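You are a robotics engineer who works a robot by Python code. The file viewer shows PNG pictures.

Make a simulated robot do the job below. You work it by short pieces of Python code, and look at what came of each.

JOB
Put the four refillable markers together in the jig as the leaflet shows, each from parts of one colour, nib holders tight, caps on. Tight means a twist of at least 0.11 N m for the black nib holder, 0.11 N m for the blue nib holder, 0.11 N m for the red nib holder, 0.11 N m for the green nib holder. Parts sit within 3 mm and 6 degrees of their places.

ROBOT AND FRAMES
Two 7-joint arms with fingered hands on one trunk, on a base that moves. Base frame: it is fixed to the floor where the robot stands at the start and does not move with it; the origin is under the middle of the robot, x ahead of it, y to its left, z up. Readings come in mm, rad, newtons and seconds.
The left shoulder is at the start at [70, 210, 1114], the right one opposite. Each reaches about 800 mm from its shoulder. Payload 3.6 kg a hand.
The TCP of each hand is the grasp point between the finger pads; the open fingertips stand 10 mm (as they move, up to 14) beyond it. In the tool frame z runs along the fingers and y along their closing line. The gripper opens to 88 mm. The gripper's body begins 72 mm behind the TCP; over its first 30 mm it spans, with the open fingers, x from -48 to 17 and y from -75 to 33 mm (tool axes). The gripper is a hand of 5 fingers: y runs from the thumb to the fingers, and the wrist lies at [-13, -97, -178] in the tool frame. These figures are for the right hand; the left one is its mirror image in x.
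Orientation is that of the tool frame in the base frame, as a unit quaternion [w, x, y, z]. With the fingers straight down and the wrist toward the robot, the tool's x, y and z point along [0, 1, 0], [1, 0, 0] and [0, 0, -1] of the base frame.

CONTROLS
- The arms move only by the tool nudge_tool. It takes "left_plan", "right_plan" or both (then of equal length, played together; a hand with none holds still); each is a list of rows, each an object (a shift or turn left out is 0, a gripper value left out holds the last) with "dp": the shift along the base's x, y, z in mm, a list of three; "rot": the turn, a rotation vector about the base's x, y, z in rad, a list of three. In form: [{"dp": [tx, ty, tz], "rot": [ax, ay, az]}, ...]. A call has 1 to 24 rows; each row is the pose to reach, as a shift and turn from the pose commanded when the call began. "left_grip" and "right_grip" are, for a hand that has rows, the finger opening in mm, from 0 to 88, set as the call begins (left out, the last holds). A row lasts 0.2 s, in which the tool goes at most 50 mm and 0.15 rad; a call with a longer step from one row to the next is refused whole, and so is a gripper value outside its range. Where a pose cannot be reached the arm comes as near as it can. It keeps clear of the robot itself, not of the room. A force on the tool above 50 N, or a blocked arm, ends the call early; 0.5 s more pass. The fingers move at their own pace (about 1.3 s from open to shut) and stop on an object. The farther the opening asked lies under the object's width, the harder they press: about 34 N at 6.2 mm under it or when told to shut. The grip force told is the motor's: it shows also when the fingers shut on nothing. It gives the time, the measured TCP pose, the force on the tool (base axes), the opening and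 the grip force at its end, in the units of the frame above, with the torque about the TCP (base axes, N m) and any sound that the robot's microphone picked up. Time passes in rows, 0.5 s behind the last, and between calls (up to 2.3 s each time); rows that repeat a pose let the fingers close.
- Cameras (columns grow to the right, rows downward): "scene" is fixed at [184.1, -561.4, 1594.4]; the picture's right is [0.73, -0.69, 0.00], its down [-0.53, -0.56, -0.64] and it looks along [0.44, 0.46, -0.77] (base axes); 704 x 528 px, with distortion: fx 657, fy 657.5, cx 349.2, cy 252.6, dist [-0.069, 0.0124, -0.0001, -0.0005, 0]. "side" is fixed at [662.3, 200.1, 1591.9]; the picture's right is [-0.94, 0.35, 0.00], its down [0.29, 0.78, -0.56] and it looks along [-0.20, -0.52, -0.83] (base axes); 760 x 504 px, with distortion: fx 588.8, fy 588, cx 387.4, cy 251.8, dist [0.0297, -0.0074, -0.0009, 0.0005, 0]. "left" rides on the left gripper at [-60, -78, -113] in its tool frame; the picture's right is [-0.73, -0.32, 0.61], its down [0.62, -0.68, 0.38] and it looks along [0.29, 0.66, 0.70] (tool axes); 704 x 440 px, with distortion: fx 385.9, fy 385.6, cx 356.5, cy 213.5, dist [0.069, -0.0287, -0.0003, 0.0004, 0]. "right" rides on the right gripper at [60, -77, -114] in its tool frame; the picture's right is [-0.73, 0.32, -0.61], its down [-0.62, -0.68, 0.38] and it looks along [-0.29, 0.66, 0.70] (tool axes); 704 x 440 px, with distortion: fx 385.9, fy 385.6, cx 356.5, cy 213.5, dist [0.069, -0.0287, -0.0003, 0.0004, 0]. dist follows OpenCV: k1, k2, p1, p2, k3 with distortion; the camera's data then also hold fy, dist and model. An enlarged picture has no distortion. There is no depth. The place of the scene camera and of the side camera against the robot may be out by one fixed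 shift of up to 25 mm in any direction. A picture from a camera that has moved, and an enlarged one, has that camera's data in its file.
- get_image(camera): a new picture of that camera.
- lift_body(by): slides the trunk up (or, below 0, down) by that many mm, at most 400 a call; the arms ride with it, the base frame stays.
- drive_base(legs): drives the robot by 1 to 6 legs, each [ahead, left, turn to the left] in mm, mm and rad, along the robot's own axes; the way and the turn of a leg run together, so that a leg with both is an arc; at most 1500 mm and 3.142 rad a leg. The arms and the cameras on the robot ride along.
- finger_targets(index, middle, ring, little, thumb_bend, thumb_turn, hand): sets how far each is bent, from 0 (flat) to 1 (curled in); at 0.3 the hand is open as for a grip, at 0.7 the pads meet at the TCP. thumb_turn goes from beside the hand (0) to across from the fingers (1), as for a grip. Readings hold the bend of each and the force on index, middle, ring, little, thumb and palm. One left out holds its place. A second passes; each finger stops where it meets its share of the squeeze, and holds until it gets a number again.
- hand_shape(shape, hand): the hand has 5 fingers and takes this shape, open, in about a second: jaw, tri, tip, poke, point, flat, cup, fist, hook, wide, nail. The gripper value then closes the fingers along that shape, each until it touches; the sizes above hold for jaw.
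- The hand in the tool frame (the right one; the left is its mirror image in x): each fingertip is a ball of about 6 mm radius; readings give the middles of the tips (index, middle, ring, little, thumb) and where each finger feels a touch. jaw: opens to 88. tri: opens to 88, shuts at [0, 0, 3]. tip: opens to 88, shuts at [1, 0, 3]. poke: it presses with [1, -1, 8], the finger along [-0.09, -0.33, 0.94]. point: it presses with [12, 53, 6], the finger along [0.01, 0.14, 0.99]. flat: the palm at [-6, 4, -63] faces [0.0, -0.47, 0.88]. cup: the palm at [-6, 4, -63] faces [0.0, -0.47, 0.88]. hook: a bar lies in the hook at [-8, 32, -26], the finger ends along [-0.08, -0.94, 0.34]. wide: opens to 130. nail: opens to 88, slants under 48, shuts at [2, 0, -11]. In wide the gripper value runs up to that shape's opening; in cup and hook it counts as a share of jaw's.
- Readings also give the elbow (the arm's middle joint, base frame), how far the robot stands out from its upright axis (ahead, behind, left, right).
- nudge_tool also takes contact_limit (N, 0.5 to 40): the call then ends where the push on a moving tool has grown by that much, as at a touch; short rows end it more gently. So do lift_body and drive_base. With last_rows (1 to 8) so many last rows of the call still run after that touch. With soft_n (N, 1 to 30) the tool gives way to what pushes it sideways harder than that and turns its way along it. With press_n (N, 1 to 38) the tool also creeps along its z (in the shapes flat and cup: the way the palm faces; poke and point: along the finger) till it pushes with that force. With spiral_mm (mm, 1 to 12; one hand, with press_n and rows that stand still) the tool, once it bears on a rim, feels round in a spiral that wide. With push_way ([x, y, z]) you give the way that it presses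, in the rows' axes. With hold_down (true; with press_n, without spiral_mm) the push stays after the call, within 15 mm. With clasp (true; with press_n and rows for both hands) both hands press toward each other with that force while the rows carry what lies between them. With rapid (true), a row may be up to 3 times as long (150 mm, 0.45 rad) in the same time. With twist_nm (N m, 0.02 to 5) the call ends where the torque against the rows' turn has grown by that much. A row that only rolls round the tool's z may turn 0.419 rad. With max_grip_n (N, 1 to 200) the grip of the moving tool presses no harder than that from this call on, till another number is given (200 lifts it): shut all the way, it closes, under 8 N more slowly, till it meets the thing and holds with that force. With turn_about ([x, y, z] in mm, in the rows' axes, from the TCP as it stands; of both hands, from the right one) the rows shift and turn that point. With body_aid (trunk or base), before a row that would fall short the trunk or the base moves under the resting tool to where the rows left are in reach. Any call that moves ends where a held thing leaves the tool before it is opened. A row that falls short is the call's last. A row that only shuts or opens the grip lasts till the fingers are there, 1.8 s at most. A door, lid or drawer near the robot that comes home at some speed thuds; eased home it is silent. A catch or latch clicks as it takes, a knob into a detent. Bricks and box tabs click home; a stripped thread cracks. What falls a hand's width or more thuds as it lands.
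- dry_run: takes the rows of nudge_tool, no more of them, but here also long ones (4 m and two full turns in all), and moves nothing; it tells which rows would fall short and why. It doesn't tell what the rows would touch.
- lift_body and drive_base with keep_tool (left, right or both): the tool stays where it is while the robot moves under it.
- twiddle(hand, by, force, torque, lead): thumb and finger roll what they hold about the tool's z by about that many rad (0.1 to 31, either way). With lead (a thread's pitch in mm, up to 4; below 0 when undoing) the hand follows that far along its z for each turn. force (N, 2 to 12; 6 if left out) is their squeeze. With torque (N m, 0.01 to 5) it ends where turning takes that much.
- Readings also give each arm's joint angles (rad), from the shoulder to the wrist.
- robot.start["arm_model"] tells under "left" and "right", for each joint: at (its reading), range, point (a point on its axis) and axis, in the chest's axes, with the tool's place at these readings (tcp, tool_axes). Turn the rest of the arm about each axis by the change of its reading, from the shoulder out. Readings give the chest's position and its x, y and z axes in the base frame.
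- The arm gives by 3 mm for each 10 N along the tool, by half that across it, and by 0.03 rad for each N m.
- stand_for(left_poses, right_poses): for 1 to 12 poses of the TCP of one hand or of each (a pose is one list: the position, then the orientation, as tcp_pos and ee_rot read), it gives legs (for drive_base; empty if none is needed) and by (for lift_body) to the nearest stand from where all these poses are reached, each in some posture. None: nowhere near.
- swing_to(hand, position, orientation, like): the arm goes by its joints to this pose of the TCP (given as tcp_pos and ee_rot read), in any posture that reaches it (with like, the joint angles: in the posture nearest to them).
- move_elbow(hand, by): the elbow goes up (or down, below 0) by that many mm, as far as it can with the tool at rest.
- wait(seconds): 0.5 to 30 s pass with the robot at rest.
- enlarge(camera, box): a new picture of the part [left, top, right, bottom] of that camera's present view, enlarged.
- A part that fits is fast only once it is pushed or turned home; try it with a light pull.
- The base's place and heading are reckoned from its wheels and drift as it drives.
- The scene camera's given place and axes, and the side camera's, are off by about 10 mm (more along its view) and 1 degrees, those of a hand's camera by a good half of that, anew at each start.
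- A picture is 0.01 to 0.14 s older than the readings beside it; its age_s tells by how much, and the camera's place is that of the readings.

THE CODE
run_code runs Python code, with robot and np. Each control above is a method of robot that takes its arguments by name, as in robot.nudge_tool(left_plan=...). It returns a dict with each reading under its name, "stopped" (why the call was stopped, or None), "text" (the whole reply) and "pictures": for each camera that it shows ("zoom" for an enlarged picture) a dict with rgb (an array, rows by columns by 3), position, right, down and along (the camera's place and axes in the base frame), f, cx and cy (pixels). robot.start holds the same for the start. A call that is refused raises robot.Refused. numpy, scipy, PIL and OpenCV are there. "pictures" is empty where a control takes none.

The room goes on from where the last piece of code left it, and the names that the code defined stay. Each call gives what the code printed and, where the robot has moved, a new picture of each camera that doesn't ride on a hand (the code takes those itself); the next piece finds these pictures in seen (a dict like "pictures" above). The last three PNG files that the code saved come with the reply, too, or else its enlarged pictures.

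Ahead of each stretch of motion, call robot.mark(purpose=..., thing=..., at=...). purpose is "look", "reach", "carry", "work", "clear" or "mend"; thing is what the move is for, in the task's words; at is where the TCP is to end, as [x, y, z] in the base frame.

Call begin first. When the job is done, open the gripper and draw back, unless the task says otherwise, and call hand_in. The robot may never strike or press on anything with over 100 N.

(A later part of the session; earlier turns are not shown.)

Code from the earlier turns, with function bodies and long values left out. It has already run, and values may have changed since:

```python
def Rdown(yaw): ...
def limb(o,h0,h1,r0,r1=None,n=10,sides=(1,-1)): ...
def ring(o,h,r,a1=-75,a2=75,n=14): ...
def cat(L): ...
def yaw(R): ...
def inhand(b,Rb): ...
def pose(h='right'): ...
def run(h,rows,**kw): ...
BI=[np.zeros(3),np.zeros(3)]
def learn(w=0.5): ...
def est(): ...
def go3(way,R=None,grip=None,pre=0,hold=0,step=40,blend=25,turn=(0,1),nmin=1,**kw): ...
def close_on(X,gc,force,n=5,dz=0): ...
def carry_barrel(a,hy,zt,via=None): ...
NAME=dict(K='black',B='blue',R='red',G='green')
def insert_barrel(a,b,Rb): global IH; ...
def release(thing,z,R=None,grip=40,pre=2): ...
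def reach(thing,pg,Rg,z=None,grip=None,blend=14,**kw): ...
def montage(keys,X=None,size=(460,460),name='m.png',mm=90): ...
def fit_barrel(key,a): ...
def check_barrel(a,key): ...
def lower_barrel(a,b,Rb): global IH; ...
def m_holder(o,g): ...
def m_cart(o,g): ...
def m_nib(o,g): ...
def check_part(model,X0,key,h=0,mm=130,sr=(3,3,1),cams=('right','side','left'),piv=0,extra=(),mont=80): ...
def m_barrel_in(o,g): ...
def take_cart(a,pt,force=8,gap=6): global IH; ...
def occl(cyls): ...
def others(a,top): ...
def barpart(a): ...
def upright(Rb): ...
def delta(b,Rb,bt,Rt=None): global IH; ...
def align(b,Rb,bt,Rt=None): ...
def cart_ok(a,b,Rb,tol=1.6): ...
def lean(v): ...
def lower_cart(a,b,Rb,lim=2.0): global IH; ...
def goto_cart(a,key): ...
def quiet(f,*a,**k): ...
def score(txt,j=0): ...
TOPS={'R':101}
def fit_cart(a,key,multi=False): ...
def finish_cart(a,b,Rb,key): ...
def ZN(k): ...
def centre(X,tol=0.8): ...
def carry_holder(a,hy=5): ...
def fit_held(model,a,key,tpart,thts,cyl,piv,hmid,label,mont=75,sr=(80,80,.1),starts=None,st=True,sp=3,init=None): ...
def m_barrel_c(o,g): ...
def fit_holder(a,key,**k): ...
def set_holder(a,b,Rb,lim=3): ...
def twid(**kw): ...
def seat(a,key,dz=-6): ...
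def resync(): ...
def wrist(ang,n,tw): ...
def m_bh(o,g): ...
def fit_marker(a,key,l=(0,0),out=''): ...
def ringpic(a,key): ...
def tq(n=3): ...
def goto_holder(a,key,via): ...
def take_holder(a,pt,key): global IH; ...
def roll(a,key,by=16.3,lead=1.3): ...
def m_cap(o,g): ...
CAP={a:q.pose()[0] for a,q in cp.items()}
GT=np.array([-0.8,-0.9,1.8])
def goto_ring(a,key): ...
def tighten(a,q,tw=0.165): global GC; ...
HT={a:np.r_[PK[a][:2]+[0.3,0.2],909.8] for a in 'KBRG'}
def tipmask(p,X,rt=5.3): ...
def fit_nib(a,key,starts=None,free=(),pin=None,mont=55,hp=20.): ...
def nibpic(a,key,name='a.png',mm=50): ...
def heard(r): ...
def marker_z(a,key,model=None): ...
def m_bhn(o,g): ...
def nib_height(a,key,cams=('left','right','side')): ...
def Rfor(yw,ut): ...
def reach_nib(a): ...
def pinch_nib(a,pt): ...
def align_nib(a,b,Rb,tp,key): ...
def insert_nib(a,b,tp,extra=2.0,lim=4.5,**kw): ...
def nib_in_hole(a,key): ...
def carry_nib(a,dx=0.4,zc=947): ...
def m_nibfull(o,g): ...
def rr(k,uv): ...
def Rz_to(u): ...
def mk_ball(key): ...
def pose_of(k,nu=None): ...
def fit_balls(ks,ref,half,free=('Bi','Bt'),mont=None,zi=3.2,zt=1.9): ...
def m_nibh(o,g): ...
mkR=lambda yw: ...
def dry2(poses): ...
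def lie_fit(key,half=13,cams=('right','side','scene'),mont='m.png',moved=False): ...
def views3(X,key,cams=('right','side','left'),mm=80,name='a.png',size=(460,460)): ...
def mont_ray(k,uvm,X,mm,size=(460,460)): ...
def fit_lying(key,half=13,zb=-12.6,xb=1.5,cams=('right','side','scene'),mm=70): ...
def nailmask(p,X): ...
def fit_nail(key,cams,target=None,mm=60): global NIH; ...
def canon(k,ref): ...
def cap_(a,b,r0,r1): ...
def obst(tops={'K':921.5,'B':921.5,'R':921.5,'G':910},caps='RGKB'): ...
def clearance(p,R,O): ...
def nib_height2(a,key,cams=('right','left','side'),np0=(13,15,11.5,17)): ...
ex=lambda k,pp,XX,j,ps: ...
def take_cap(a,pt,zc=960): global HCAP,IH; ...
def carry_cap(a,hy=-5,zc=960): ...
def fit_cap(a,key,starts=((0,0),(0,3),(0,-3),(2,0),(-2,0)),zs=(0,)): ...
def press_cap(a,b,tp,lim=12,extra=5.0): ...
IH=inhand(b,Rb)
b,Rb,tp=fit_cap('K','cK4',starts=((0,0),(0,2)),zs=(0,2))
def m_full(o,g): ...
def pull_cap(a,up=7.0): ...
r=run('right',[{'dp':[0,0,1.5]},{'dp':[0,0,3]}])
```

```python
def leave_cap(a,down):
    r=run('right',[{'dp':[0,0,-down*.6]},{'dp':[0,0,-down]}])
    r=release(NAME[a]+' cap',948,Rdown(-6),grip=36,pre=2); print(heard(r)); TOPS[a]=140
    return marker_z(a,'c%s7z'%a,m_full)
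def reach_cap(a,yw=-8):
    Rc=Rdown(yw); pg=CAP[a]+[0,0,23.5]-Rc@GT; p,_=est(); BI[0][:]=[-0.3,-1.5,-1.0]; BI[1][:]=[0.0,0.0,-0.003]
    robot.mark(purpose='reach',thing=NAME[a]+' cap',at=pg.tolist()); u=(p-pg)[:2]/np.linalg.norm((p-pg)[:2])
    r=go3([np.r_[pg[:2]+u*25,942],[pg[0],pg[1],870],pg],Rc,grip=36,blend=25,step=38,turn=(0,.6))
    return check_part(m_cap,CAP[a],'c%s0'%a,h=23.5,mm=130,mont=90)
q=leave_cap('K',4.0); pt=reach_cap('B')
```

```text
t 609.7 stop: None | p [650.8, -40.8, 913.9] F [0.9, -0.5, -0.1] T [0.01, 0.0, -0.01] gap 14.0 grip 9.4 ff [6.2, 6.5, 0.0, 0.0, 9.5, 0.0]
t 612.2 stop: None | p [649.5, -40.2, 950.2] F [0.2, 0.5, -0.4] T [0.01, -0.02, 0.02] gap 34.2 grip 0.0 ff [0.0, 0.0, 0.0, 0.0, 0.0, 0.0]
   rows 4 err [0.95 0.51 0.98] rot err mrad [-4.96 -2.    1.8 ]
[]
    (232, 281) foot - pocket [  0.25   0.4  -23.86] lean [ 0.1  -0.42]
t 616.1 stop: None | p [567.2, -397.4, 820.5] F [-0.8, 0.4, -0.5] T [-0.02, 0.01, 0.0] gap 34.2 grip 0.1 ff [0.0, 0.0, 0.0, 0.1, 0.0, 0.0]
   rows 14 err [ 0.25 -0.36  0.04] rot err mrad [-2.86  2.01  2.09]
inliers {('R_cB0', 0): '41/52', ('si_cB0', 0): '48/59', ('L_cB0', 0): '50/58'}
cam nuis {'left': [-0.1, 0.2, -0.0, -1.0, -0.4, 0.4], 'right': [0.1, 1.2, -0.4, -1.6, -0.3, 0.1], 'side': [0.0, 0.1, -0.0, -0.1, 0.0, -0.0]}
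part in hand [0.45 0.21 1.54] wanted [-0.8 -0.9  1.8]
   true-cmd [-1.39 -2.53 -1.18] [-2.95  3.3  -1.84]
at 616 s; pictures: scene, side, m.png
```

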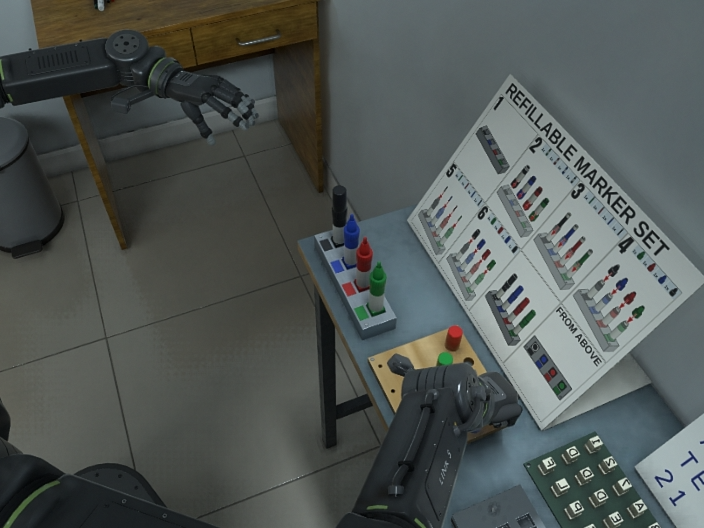

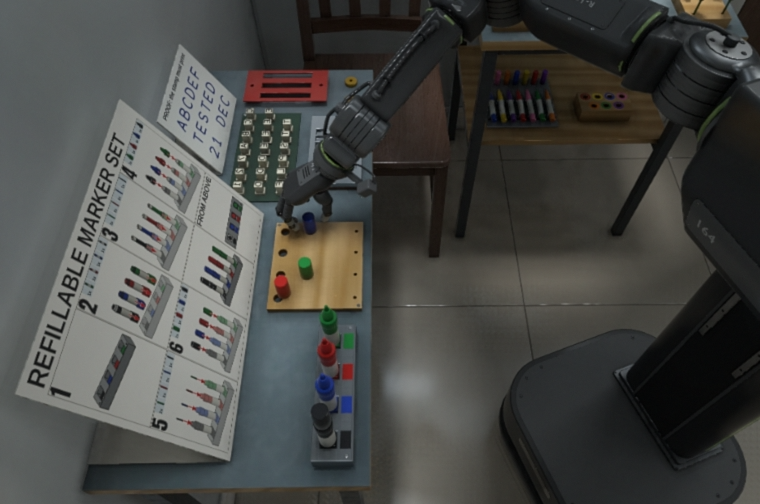

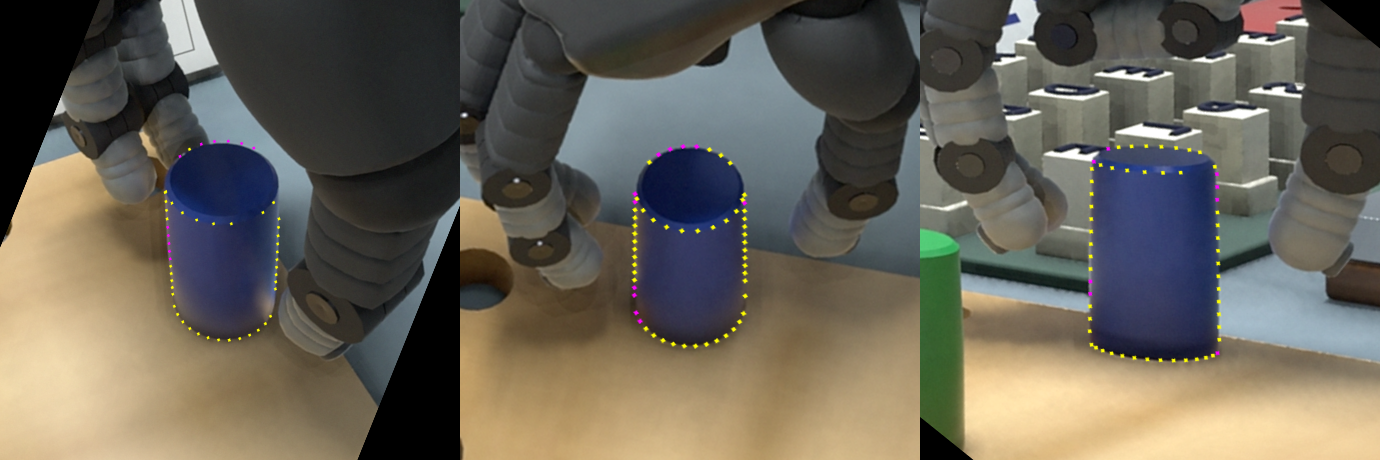

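```python
def carry_cap(a,hy=-5,zc=960,zf=909):
    p,R=est(); Rt=Rdown(hy); tg=np.r_[HT[a][:2],zf]-Rt@IH[0]
    robot.mark(purpose='carry',thing=NAME[a]+' cap',at=[float(tg[0]),float(tg[1]),float(tg[2]-19)])
    u=(tg-p)[:2]/np.linalg.norm((tg-p)[:2])
    r=go3([[p[0],p[1],875],np.r_[p[:2]+u*min(40,0.25*np.linalg.norm((tg-p)[:2])),zc],[tg[0],tg[1],zc],tg],Rt,blend=14,turn=(.3,.9),step=32); print(r['right_fingertips'][:2],r['right_fingertips'][4],heard(r)); return r
r=take_cap('B',pt); BI[0][:]=[-0.8,-1.5,-0.2]; r=carry_cap('B'); b,Rb,tp=fit_cap('B','cB2')
```

```text
centring [ 1.27  1.08 -0.  ] grip at h 23.246928131886193
t 617.8 stop: None | p [568.2, -394.8, 821.0] F [-0.9, -0.1, 0.1] T [0.04, 0.02, 0.01] gap 12.2 grip 6.9 ff [3.2, 3.9, 0.1, 0.0, 7.1, 0.0]
[[7.7, 10.6, 3.3], [-7.9, 13.0, 3.7]] [-0.2, -14.4, 3.0]
t 622.5 stop: None | p [631.5, -87.7, 932.9] F [0.5, -0.3, 0.5] T [0.0, -0.01, -0.01] gap 12.3 grip 9.7 ff [5.0, 6.1, 0.0, 0.0, 10.1, 0.0]
   rows 16 err [-0.01 -1.16 -0.31] rot err mrad [ 1.15 -1.64  0.89]
[[7.2, 10.8, 3.1], [-8.2, 12.7, 3.4]] [-0.2, -14.4, 3.0] []
    [(141, [0.3, -1.2]), (141, [0.3, -1.2]), (145, [0.2, -1.2]), (141, [0.3, -1.2]), (145, [0.2, -1.2])]
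(145, 158) (301, 343) cap foot - shoulder [ 0.21 -1.5  17.99] lean [ 0.25 -1.19] | marker foot [  0.36   0.18 -23.82] lean [ 0.13 -0.12] | grip in hand [-2.03 -0.12  2.19] [ -0.99   0.48 -57.29]
   true-cmd [-0.88 -2.44 -0.88] [ 1.39 -0.87 -1.79]
at 622 s; pictures: scene, side, b.png, m.png
```

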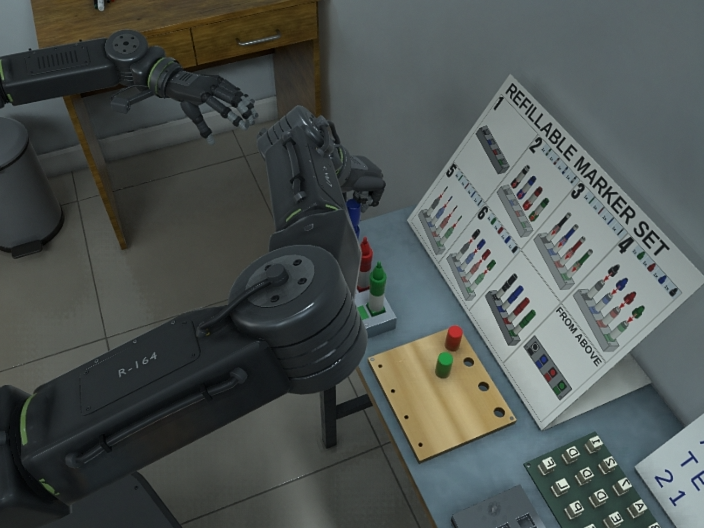

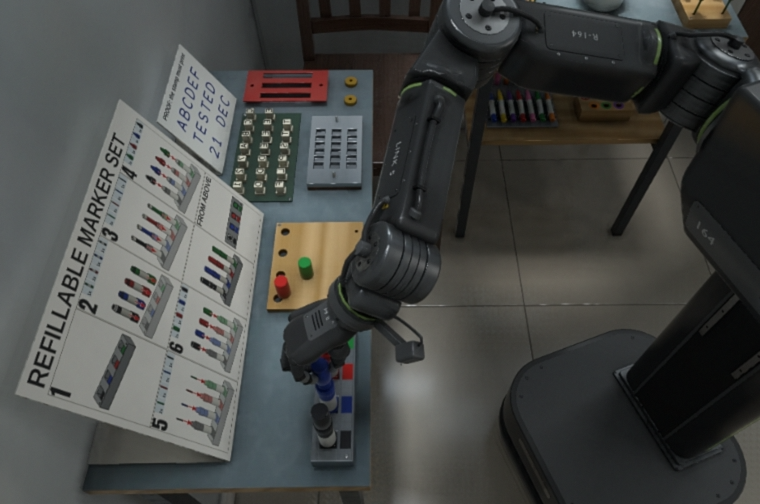

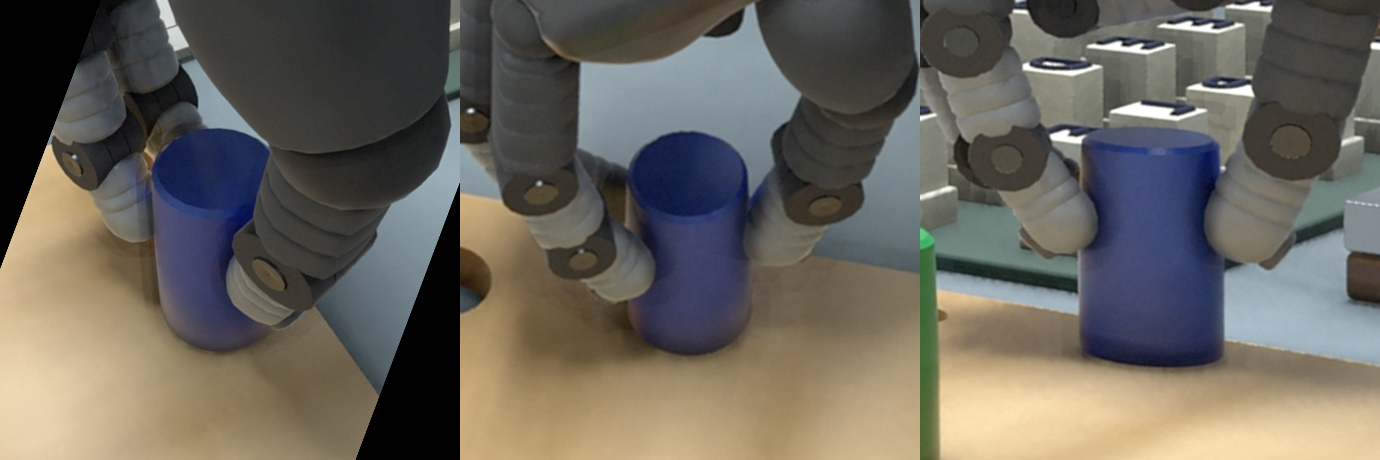

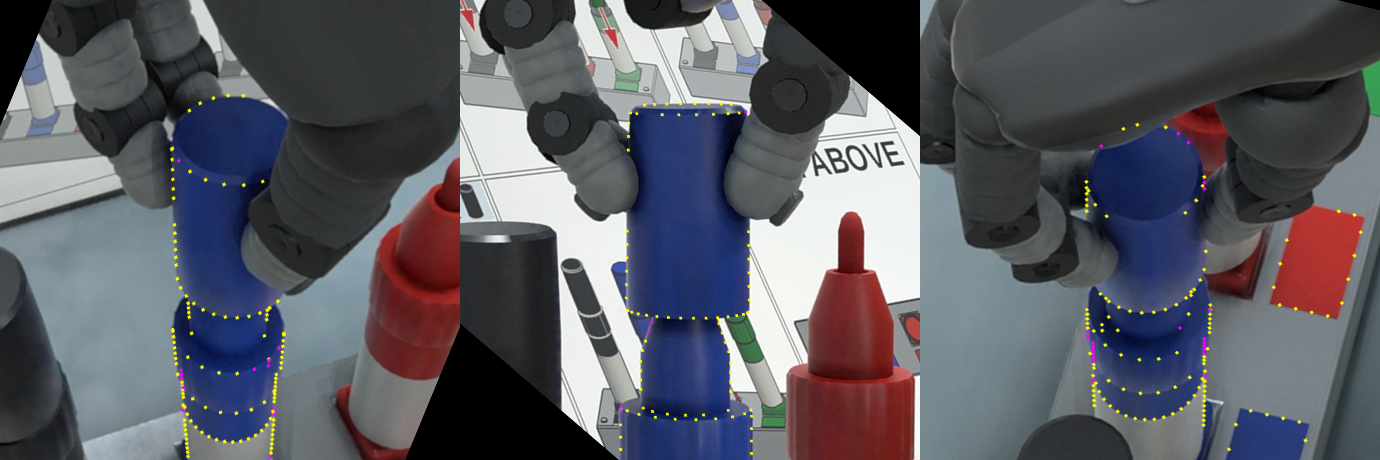

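```python
def press_cap(a,b,Rb,tp,lim=12,extra=5.5):
    d,rv=delta(b,Rb,tp); h=-d[2]; p0=pose()[0]; robot.mark(purpose='work',thing=NAME[a]+' cap',at=(p0+d).tolist())
    zs=list(np.linspace(1.5,h-3,6))+list(np.arange(h-1.7,h+extra+.01,1.2))
    r=run('right',[{'dp':[d[0],d[1],-z],'rot':rv.tolist()} for z in zs],contact_limit=lim); print(heard(r),'moved',pose()[0]-p0,'planned',h,r['right_fingertips'][:2],r['right_fingertips'][4])
    sv=BI[0].copy(); out=fit_cap(a,'c%s4'%a,starts=((0,0),(0,2)),zs=(0,2)); BI[0][:]=sv; return r,out
r,(b,Rb,tp)=press_cap('B',b,Rb,tp)
```

```text
t 625.5 stop: None | p [632.7, -85.0, 914.0] F [0.2, 0.3, 10.3] T [-0.04, -0.03, -0.04] gap 13.5 grip 9.9 ff [5.9, 7.7, 0.0, 0.1, 12.1, 0.0]
['heard: snap'] moved [  1.16   3.03 -19.81] planned 18.025748986347935 [[7.9, 9.9, 2.8], [-7.2, 12.7, 4.1]] [-0.9, -15.7, 1.7]
    [(127, [0.5, 0.6]), (127, [0.5, 0.6]), (126, [0.5, 0.6]), (127, [0.5, 0.6])]
(127, 154) (271, 305) cap foot - shoulder [ 0.06 -0.08  0.22] lean [0.51 0.59] | marker foot [  0.39   0.18 -23.95] lean [0.13 0.03] | grip in hand [-2.1  -0.39  0.08] [ -0.69   0.65 -57.29]
   true-cmd [-0.29 -1.99  2.59] [-4.01  4.39 -2.27]
at 626 s; pictures: scene, side, m.png
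```

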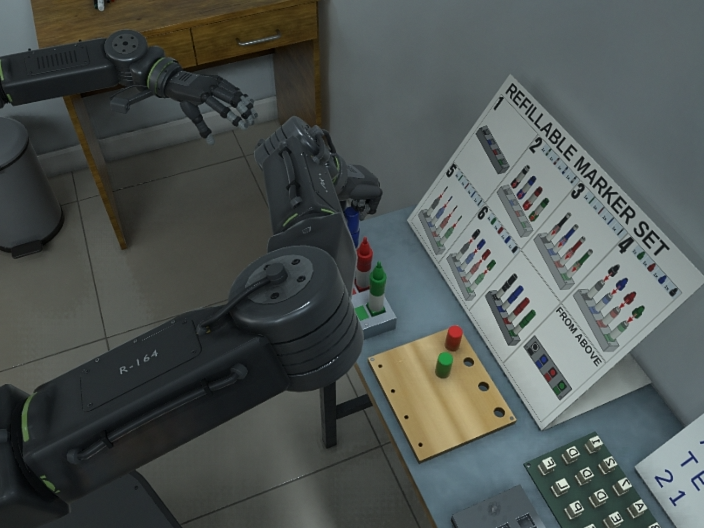

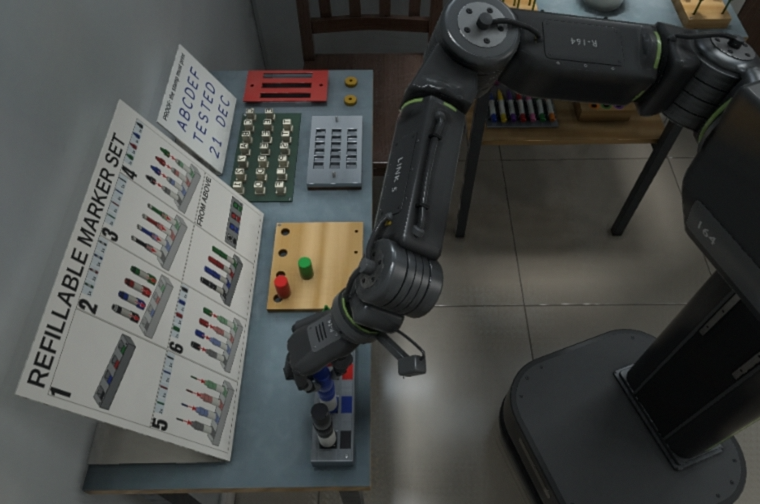

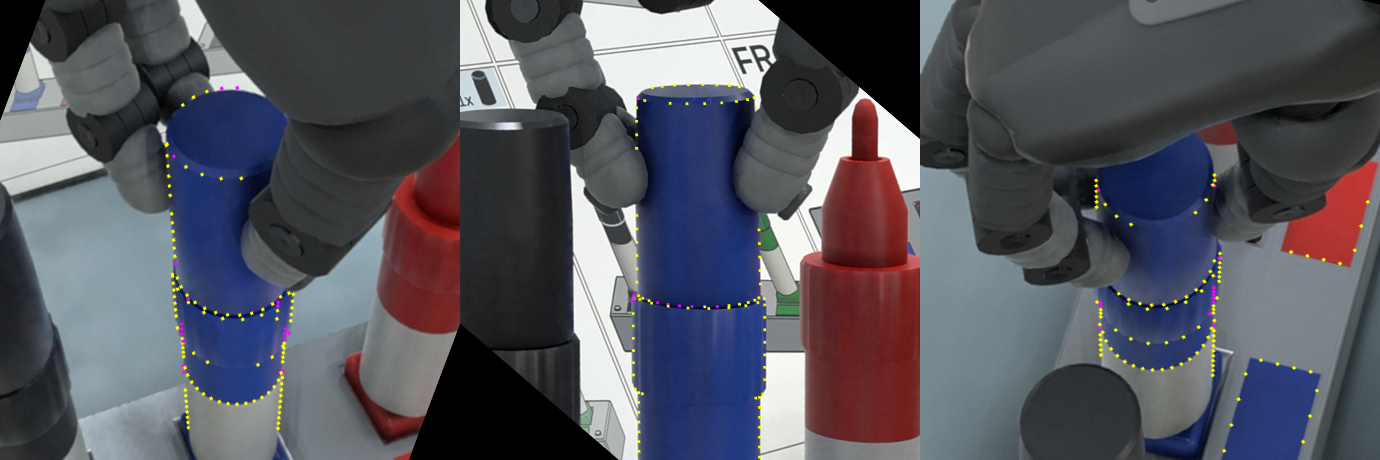

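```python
q=pull_cap('B',9.5)
```

```text
t 626.6 stop: None | p [632.3, -84.5, 918.7] F [0.7, 0.0, 0.4] T [-0.05, -0.02, 0.04] gap 13.5 grip 10.2 ff [5.5, 6.6, 0.1, 0.1, 10.4, 0.1]
[]
    (201, 238) foot - pocket [ -0.02   0.4  -19.76] lean [ 0. -0.]
at 627 s; pictures: scene, side, a.png
```

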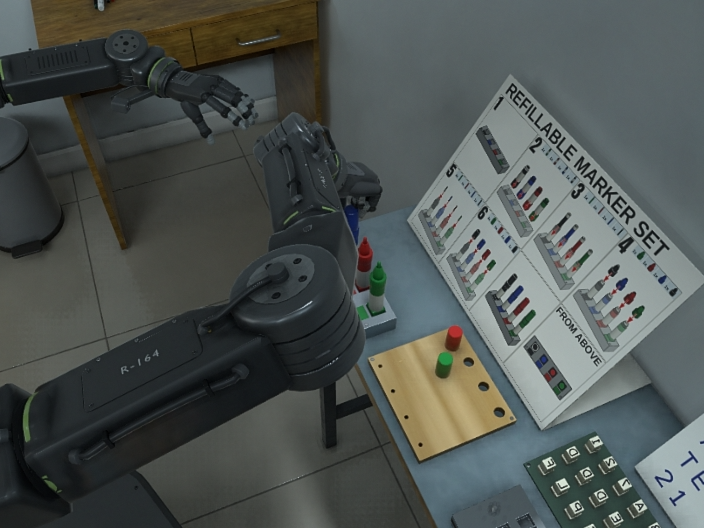

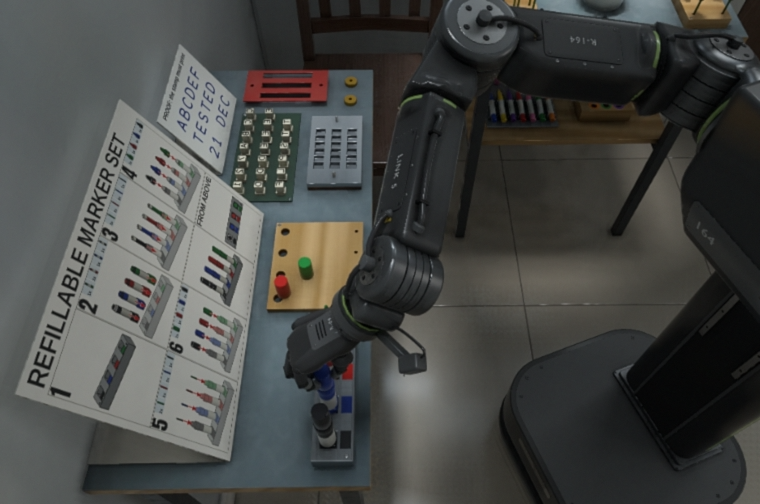

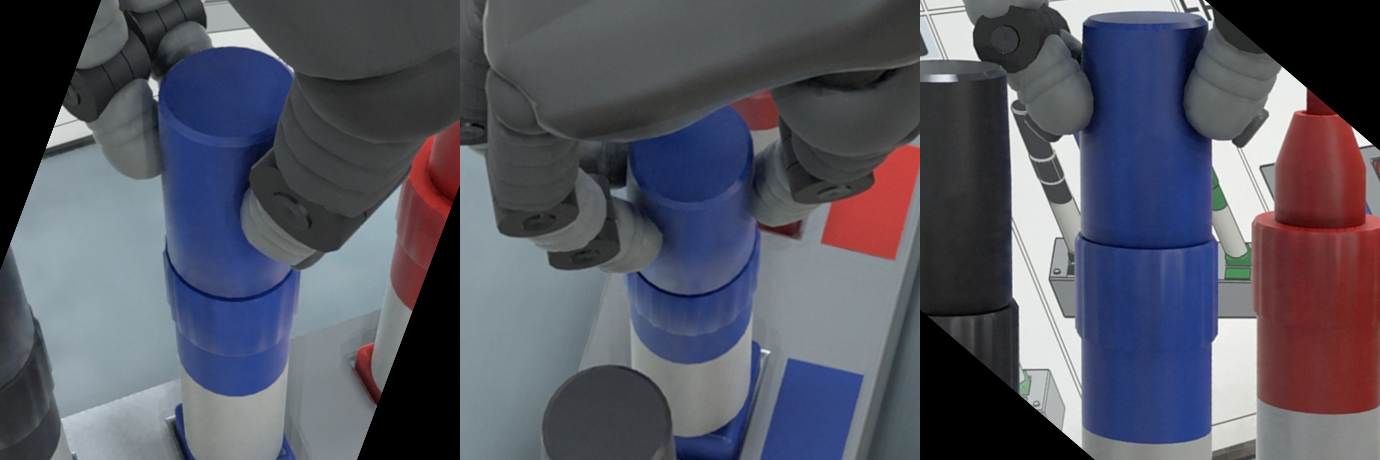

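```python
q=leave_cap('B',4.6); pt=reach_cap('R',yw=-12)
```

```text
t 627.7 stop: None | p [631.0, -84.8, 914.6] F [-0.3, -0.4, -0.1] T [0.02, 0.0, 0.01] gap 13.5 grip 9.8 ff [5.8, 6.0, 0.1, 0.0, 10.0, 0.0]
t 630.0 stop: None | p [632.5, -84.4, 948.2] F [-0.5, -0.5, -0.8] T [0.01, -0.02, 0.0] gap 35.0 grip 0.0 ff [0.0, 0.1, 0.1, 0.1, 0.1, 0.0]
   rows 4 err [ 0.98  2.11 -0.89] rot err mrad [2.61 0.19 1.03]
[]
    (237, 283) foot - pocket [  0.19   0.47 -23.79] lean [ 0.06 -0.38]
t 633.3 stop: None | p [642.8, -293.5, 820.8] F [0.8, -0.6, 0.3] T [-0.01, -0.03, 0.01] gap 35.0 grip 0.0 ff [0.0, 0.0, 0.1, 0.0, 0.1, 0.1]
   rows 10 err [ 0.2  -0.64  1.13] rot err mrad [-1.76  3.38  5.65]
inliers {('R_cR0', 0): '39/47', ('si_cR0', 0): '49/55', ('L_cR0', 0): '9/9'}
cam nuis {'left': [-0.2, -0.2, 0.0, 1.2, -1.1, -0.7], 'right': [0.2, 1.2, -0.1, -1.5, 0.1, -0.1], 'side': [-0.0, 0.2, -0.0, -0.1, -0.0, -0.0]}
part in hand [ 0.82 -0.16  2.49] wanted [-0.8 -0.9  1.8]
   true-cmd [-1.25 -2.91 -0.23] [-2.15  4.49  1.77]
at 633 s; pictures: scene, side, m.png
```

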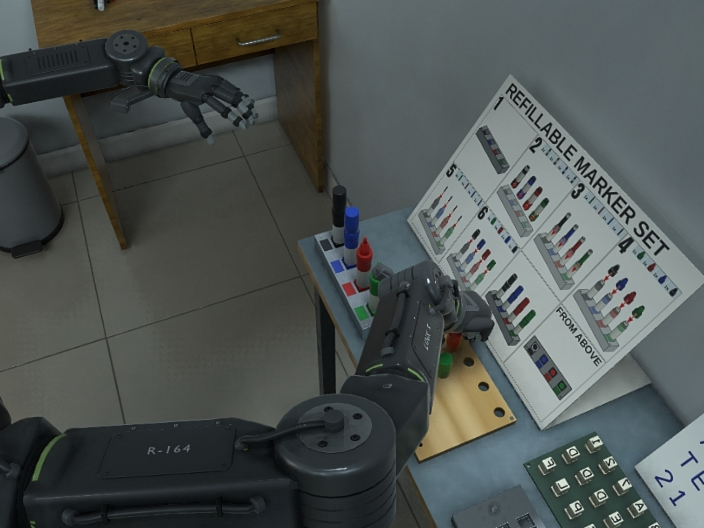

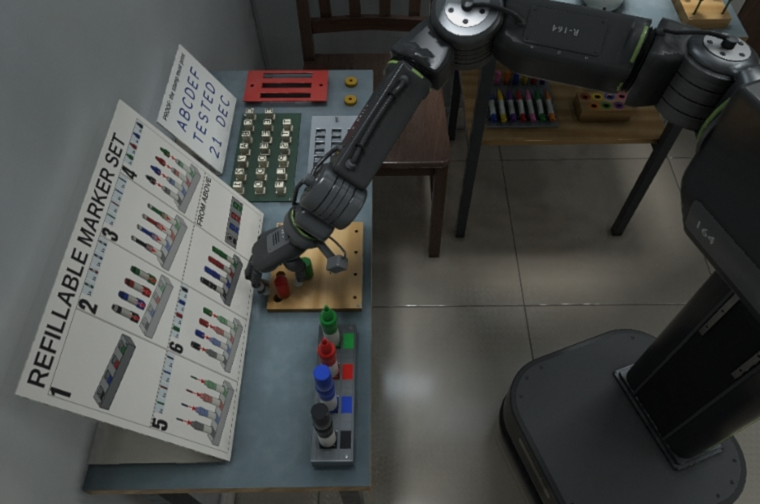

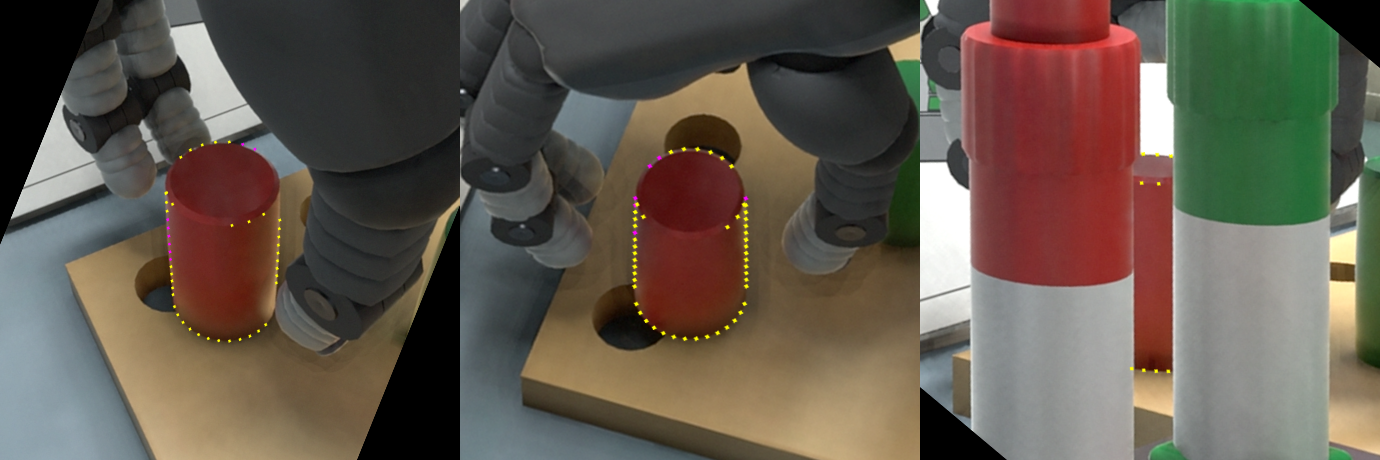

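```python
r=take_cap('R',pt); IH[0][:2]=[-1.9,-0.3]; BI[0][:]=[-0.8,-1.8,-0.4]; r=carry_cap('R'); b,Rb,tp=fit_cap('R','cR2')
```

```text
centring [ 1.05  1.43 -0.  ] grip at h 24.19882133905878
t 635.0 stop: None | p [643.4, -291.7, 820.6] F [0.0, 0.1, 0.4] T [0.0, 0.02, -0.01] gap 13.1 grip 8.5 ff [3.1, 4.6, 0.0, 0.0, 7.9, 0.1]
[[7.8, 11.7, 2.8], [-8.2, 13.1, 3.8]] [-0.3, -15.1, 3.6]
t 637.8 stop: None | p [615.3, -128.9, 936.0] F [0.4, -0.1, -0.3] T [0.02, 0.04, -0.01] gap 13.8 grip 10.2 ff [4.7, 7.3, 0.0, 0.0, 10.5, 0.0]
   rows 11 err [-0.3   0.36  0.09] rot err mrad [-4.17  5.48 -2.56]
[[7.7, 12.8, 3.4], [-8.2, 13.1, 3.8]] [-0.3, -15.1, 3.6] []
    [(150, [1.3, -1.8]), (151, [1.2, -1.8]), (150, [1.3, -1.8]), (150, [1.3, -1.8]), (149, [1.2, -1.8])]
(151, 168) (288, 338) cap foot - shoulder [-0.38  2.6  20.22] lean [ 1.25 -1.79] | marker foot [  0.4    0.03 -23.89] lean [ 0.06 -0.09] | grip in hand [-1.2  -0.41  1.21] [ -1.82   1.22 -57.26]
   true-cmd [-0.39 -0.98  0.08] [-3.68  5.52 -2.34]
at 638 s; pictures: scene, side, b.png, m.png
```

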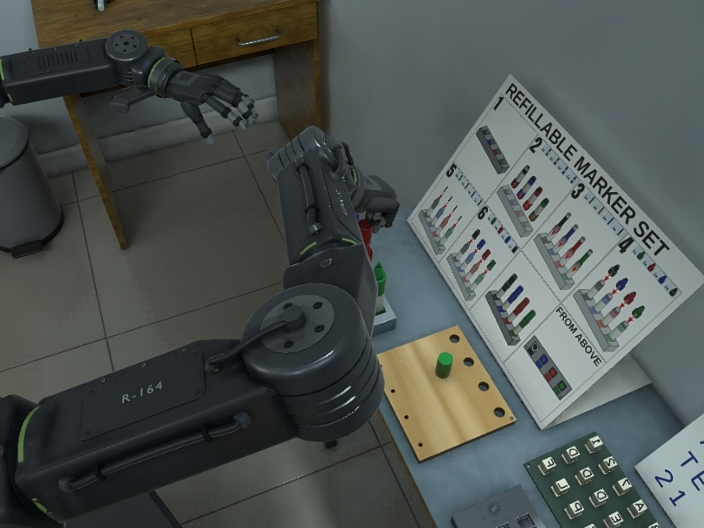

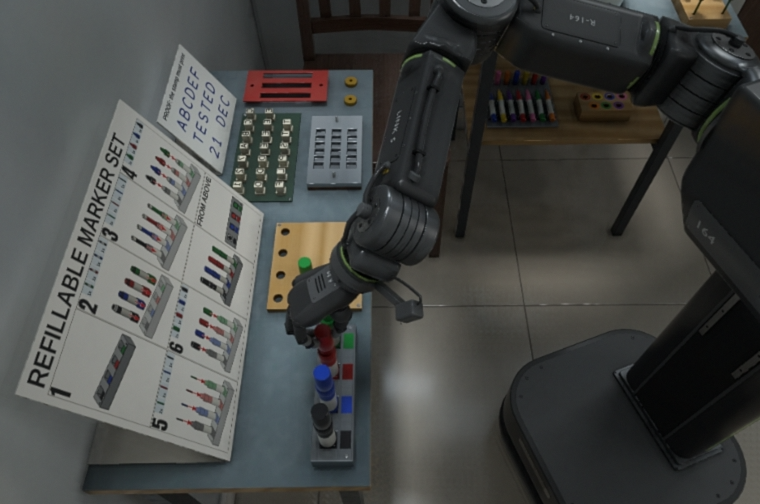

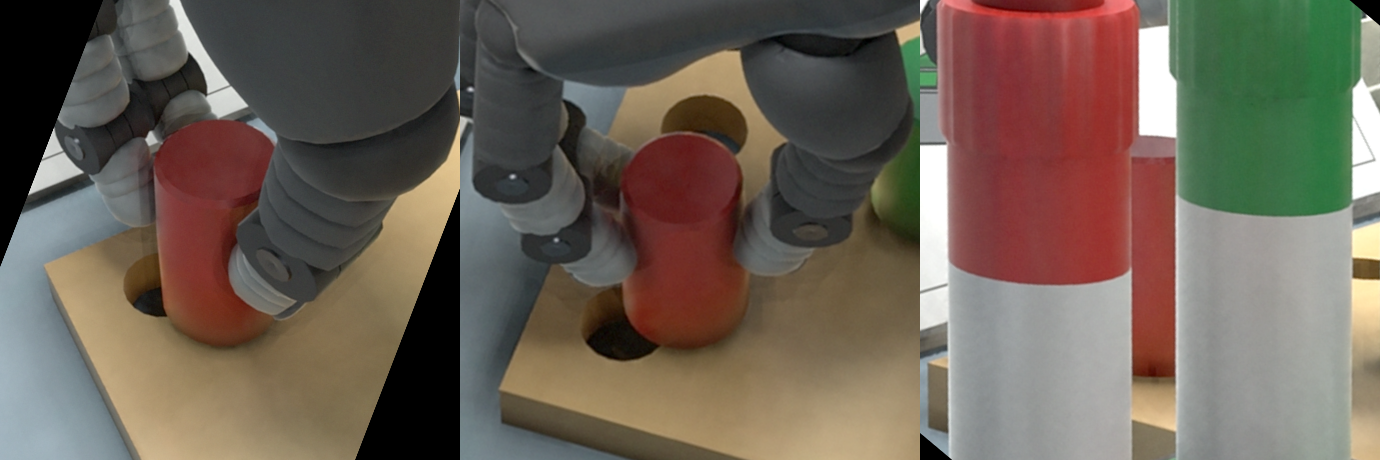

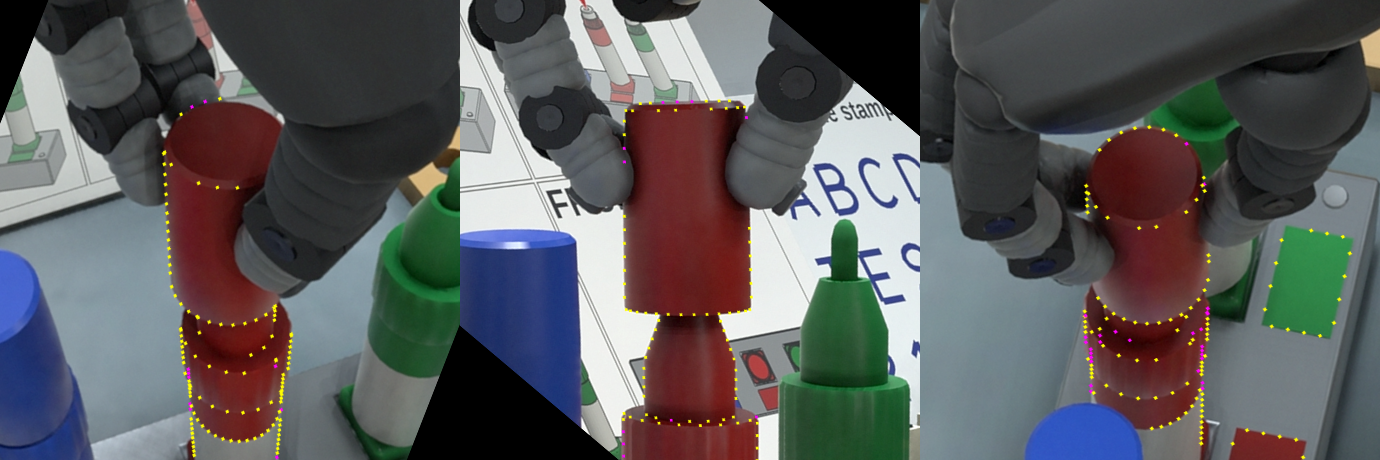

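```python
r,(b,Rb,tp)=press_cap('R',b,Rb,tp,extra=6.0)
```

```text
t 640.6 stop: None | p [615.8, -131.4, 913.5] F [0.5, -0.5, 10.1] T [-0.03, 0.04, -0.01] gap 14.9 grip 10.2 ff [5.3, 9.1, 0.0, 0.1, 12.1, 0.0]
['heard: snap'] moved [  0.02  -0.72 -21.3 ] planned 20.22544339322144 [[7.1, 11.2, 3.4], [-8.0, 12.2, 2.7]] [0.4, -15.3, 2.7]
    [(127, [-0.4, 0.0]), (127, [-0.4, 0.0]), (126, [-0.4, 0.0]), (126, [-0.3, 0.1])]
(127, 159) (256, 297) cap foot - shoulder [ 0.15 -0.02  0.21] lean [-0.36  0.03] | marker foot [  0.32  -0.19 -23.77] lean [-0.16 -0.06] | grip in hand [-1.6  -0.57  0.01] [ -1.74   1.28 -57.26]
   true-cmd [-0.65 -0.82  4.7 ] [-2.95 -1.97 -2.04]
at 641 s; pictures: scene, side, m.png
```

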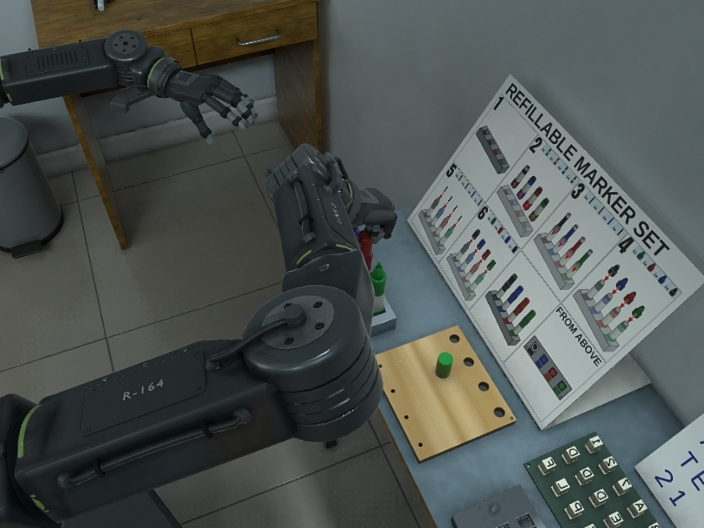

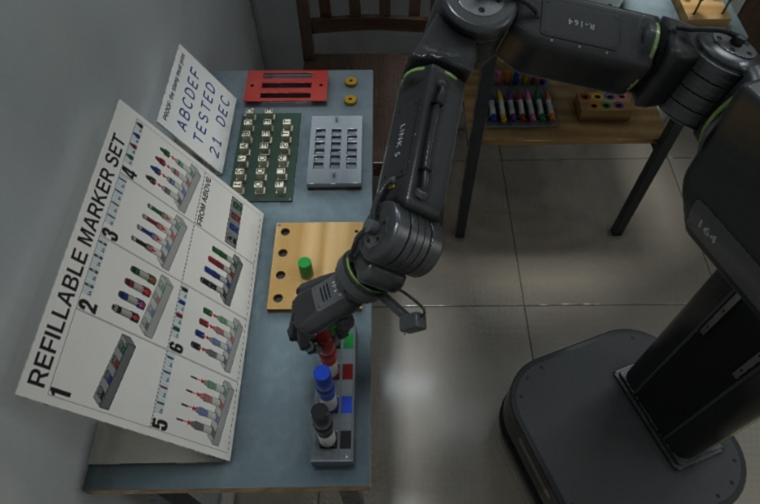

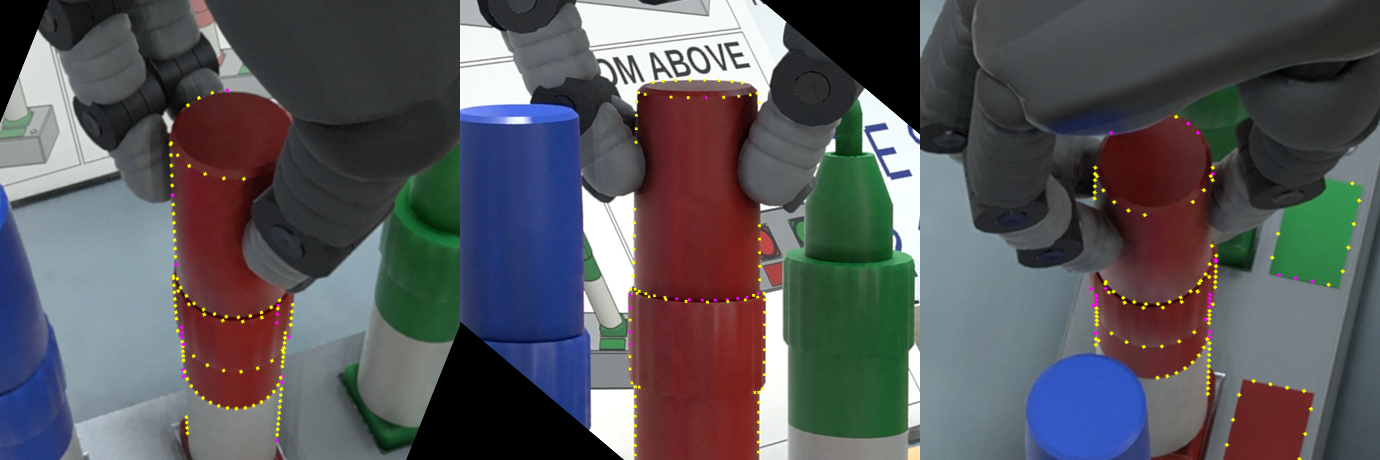

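```python
q=pull_cap('R',9.0)
```

```text
t 641.7 stop: None | p [614.9, -132.2, 918.6] F [-0.5, 0.3, -1.2] T [-0.02, 0.04, 0.0] gap 14.9 grip 10.3 ff [4.8, 7.7, 0.0, 0.0, 10.8, 0.0]
[]
    (195, 239) foot - pocket [  0.53   0.17 -22.2 ] lean [-0.09 -0.7 ]
at 642 s; pictures: scene, side, a.png
```

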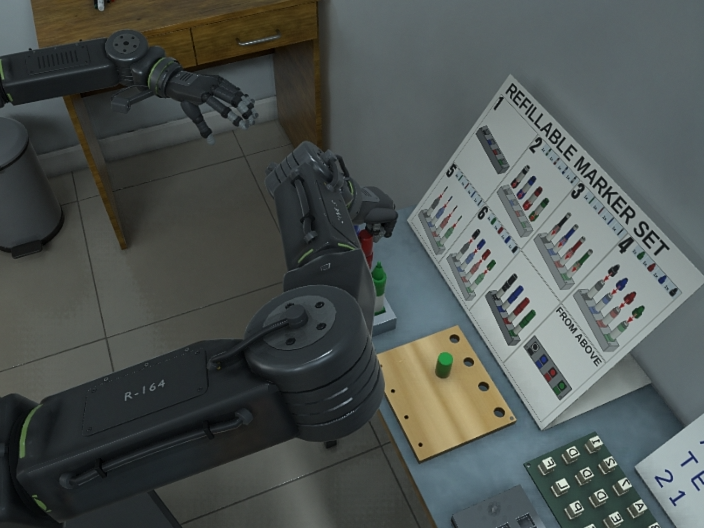

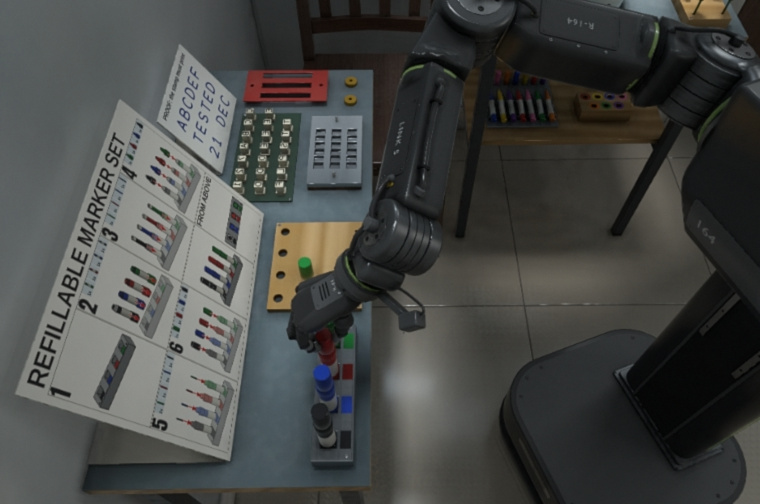

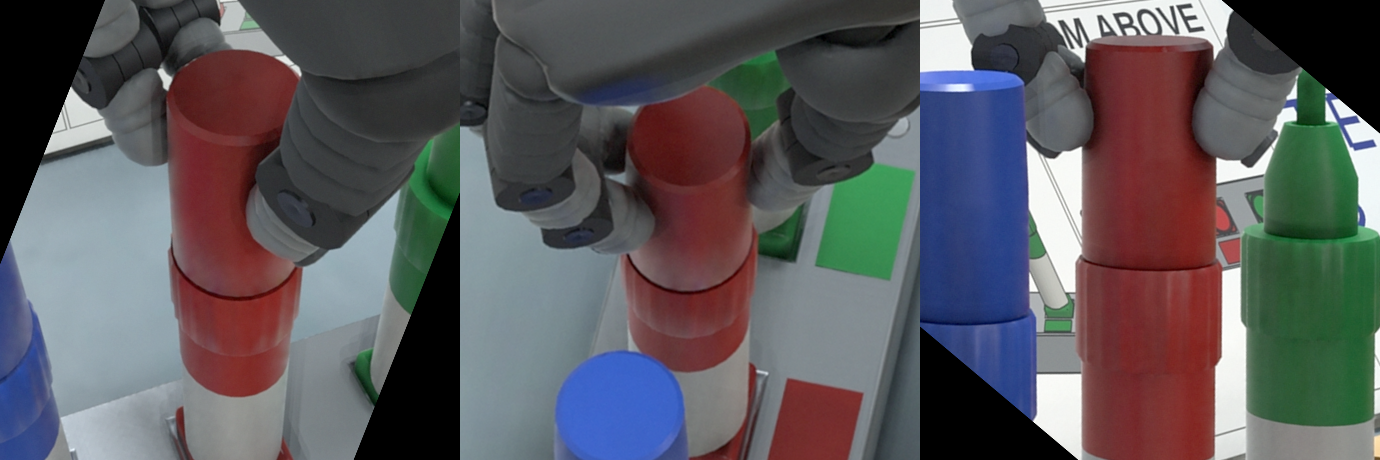

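```python
q=leave_cap('R',2.6); pt=reach_cap('G',yw=-8)
```

```text
t 642.6 stop: None | p [613.0, -132.0, 915.4] F [-0.4, -0.2, 0.2] T [0.0, 0.0, 0.01] gap 14.9 grip 10.0 ff [4.9, 7.9, 0.0, 0.1, 10.8, 0.0]
t 645.0 stop: None | p [614.7, -132.0, 949.2] F [0.2, -1.4, 0.2] T [0.02, -0.01, 0.01] gap 35.3 grip 0.1 ff [0.0, 0.0, 0.1, 0.1, 0.0, 0.2]
   rows 4 err [ 0.41 -0.56  1.93] rot err mrad [ 0.06 -0.52  0.87]
[]
    (231, 277) foot - pocket [  0.45   0.21 -23.74] lean [ 0.11 -0.3 ]
t 647.3 stop: None | p [599.4, -311.4, 819.0] F [0.2, 0.0, 0.2] T [-0.03, -0.01, 0.02] gap 35.3 grip 0.0 ff [0.0, 0.1, 0.0, 0.1, 0.0, 0.0]
   rows 9 err [1.45 0.   0.83] rot err mrad [-2.45  6.32  4.89]
inliers {('R_cG0', 0): '40/43', ('si_cG0', 0): '50/59', ('L_cG0', 0): '51/57'}
cam nuis {'left': [-0.2, -0.0, 0.0, 0.0, -1.0, -0.5], 'right': [-0.8, 1.4, -0.4, -1.8, -1.0, 0.2], 'side': [-0.0, 0.1, -0.0, -0.1, -0.1, -0.0]}
part in hand [-0.74 -0.39  1.63] wanted [-0.8 -0.9  1.8]
   true-cmd [-0.61 -1.53 -1.04] [-2.02  8.14  1.07]
at 647 s; pictures: scene, side, m.png
```

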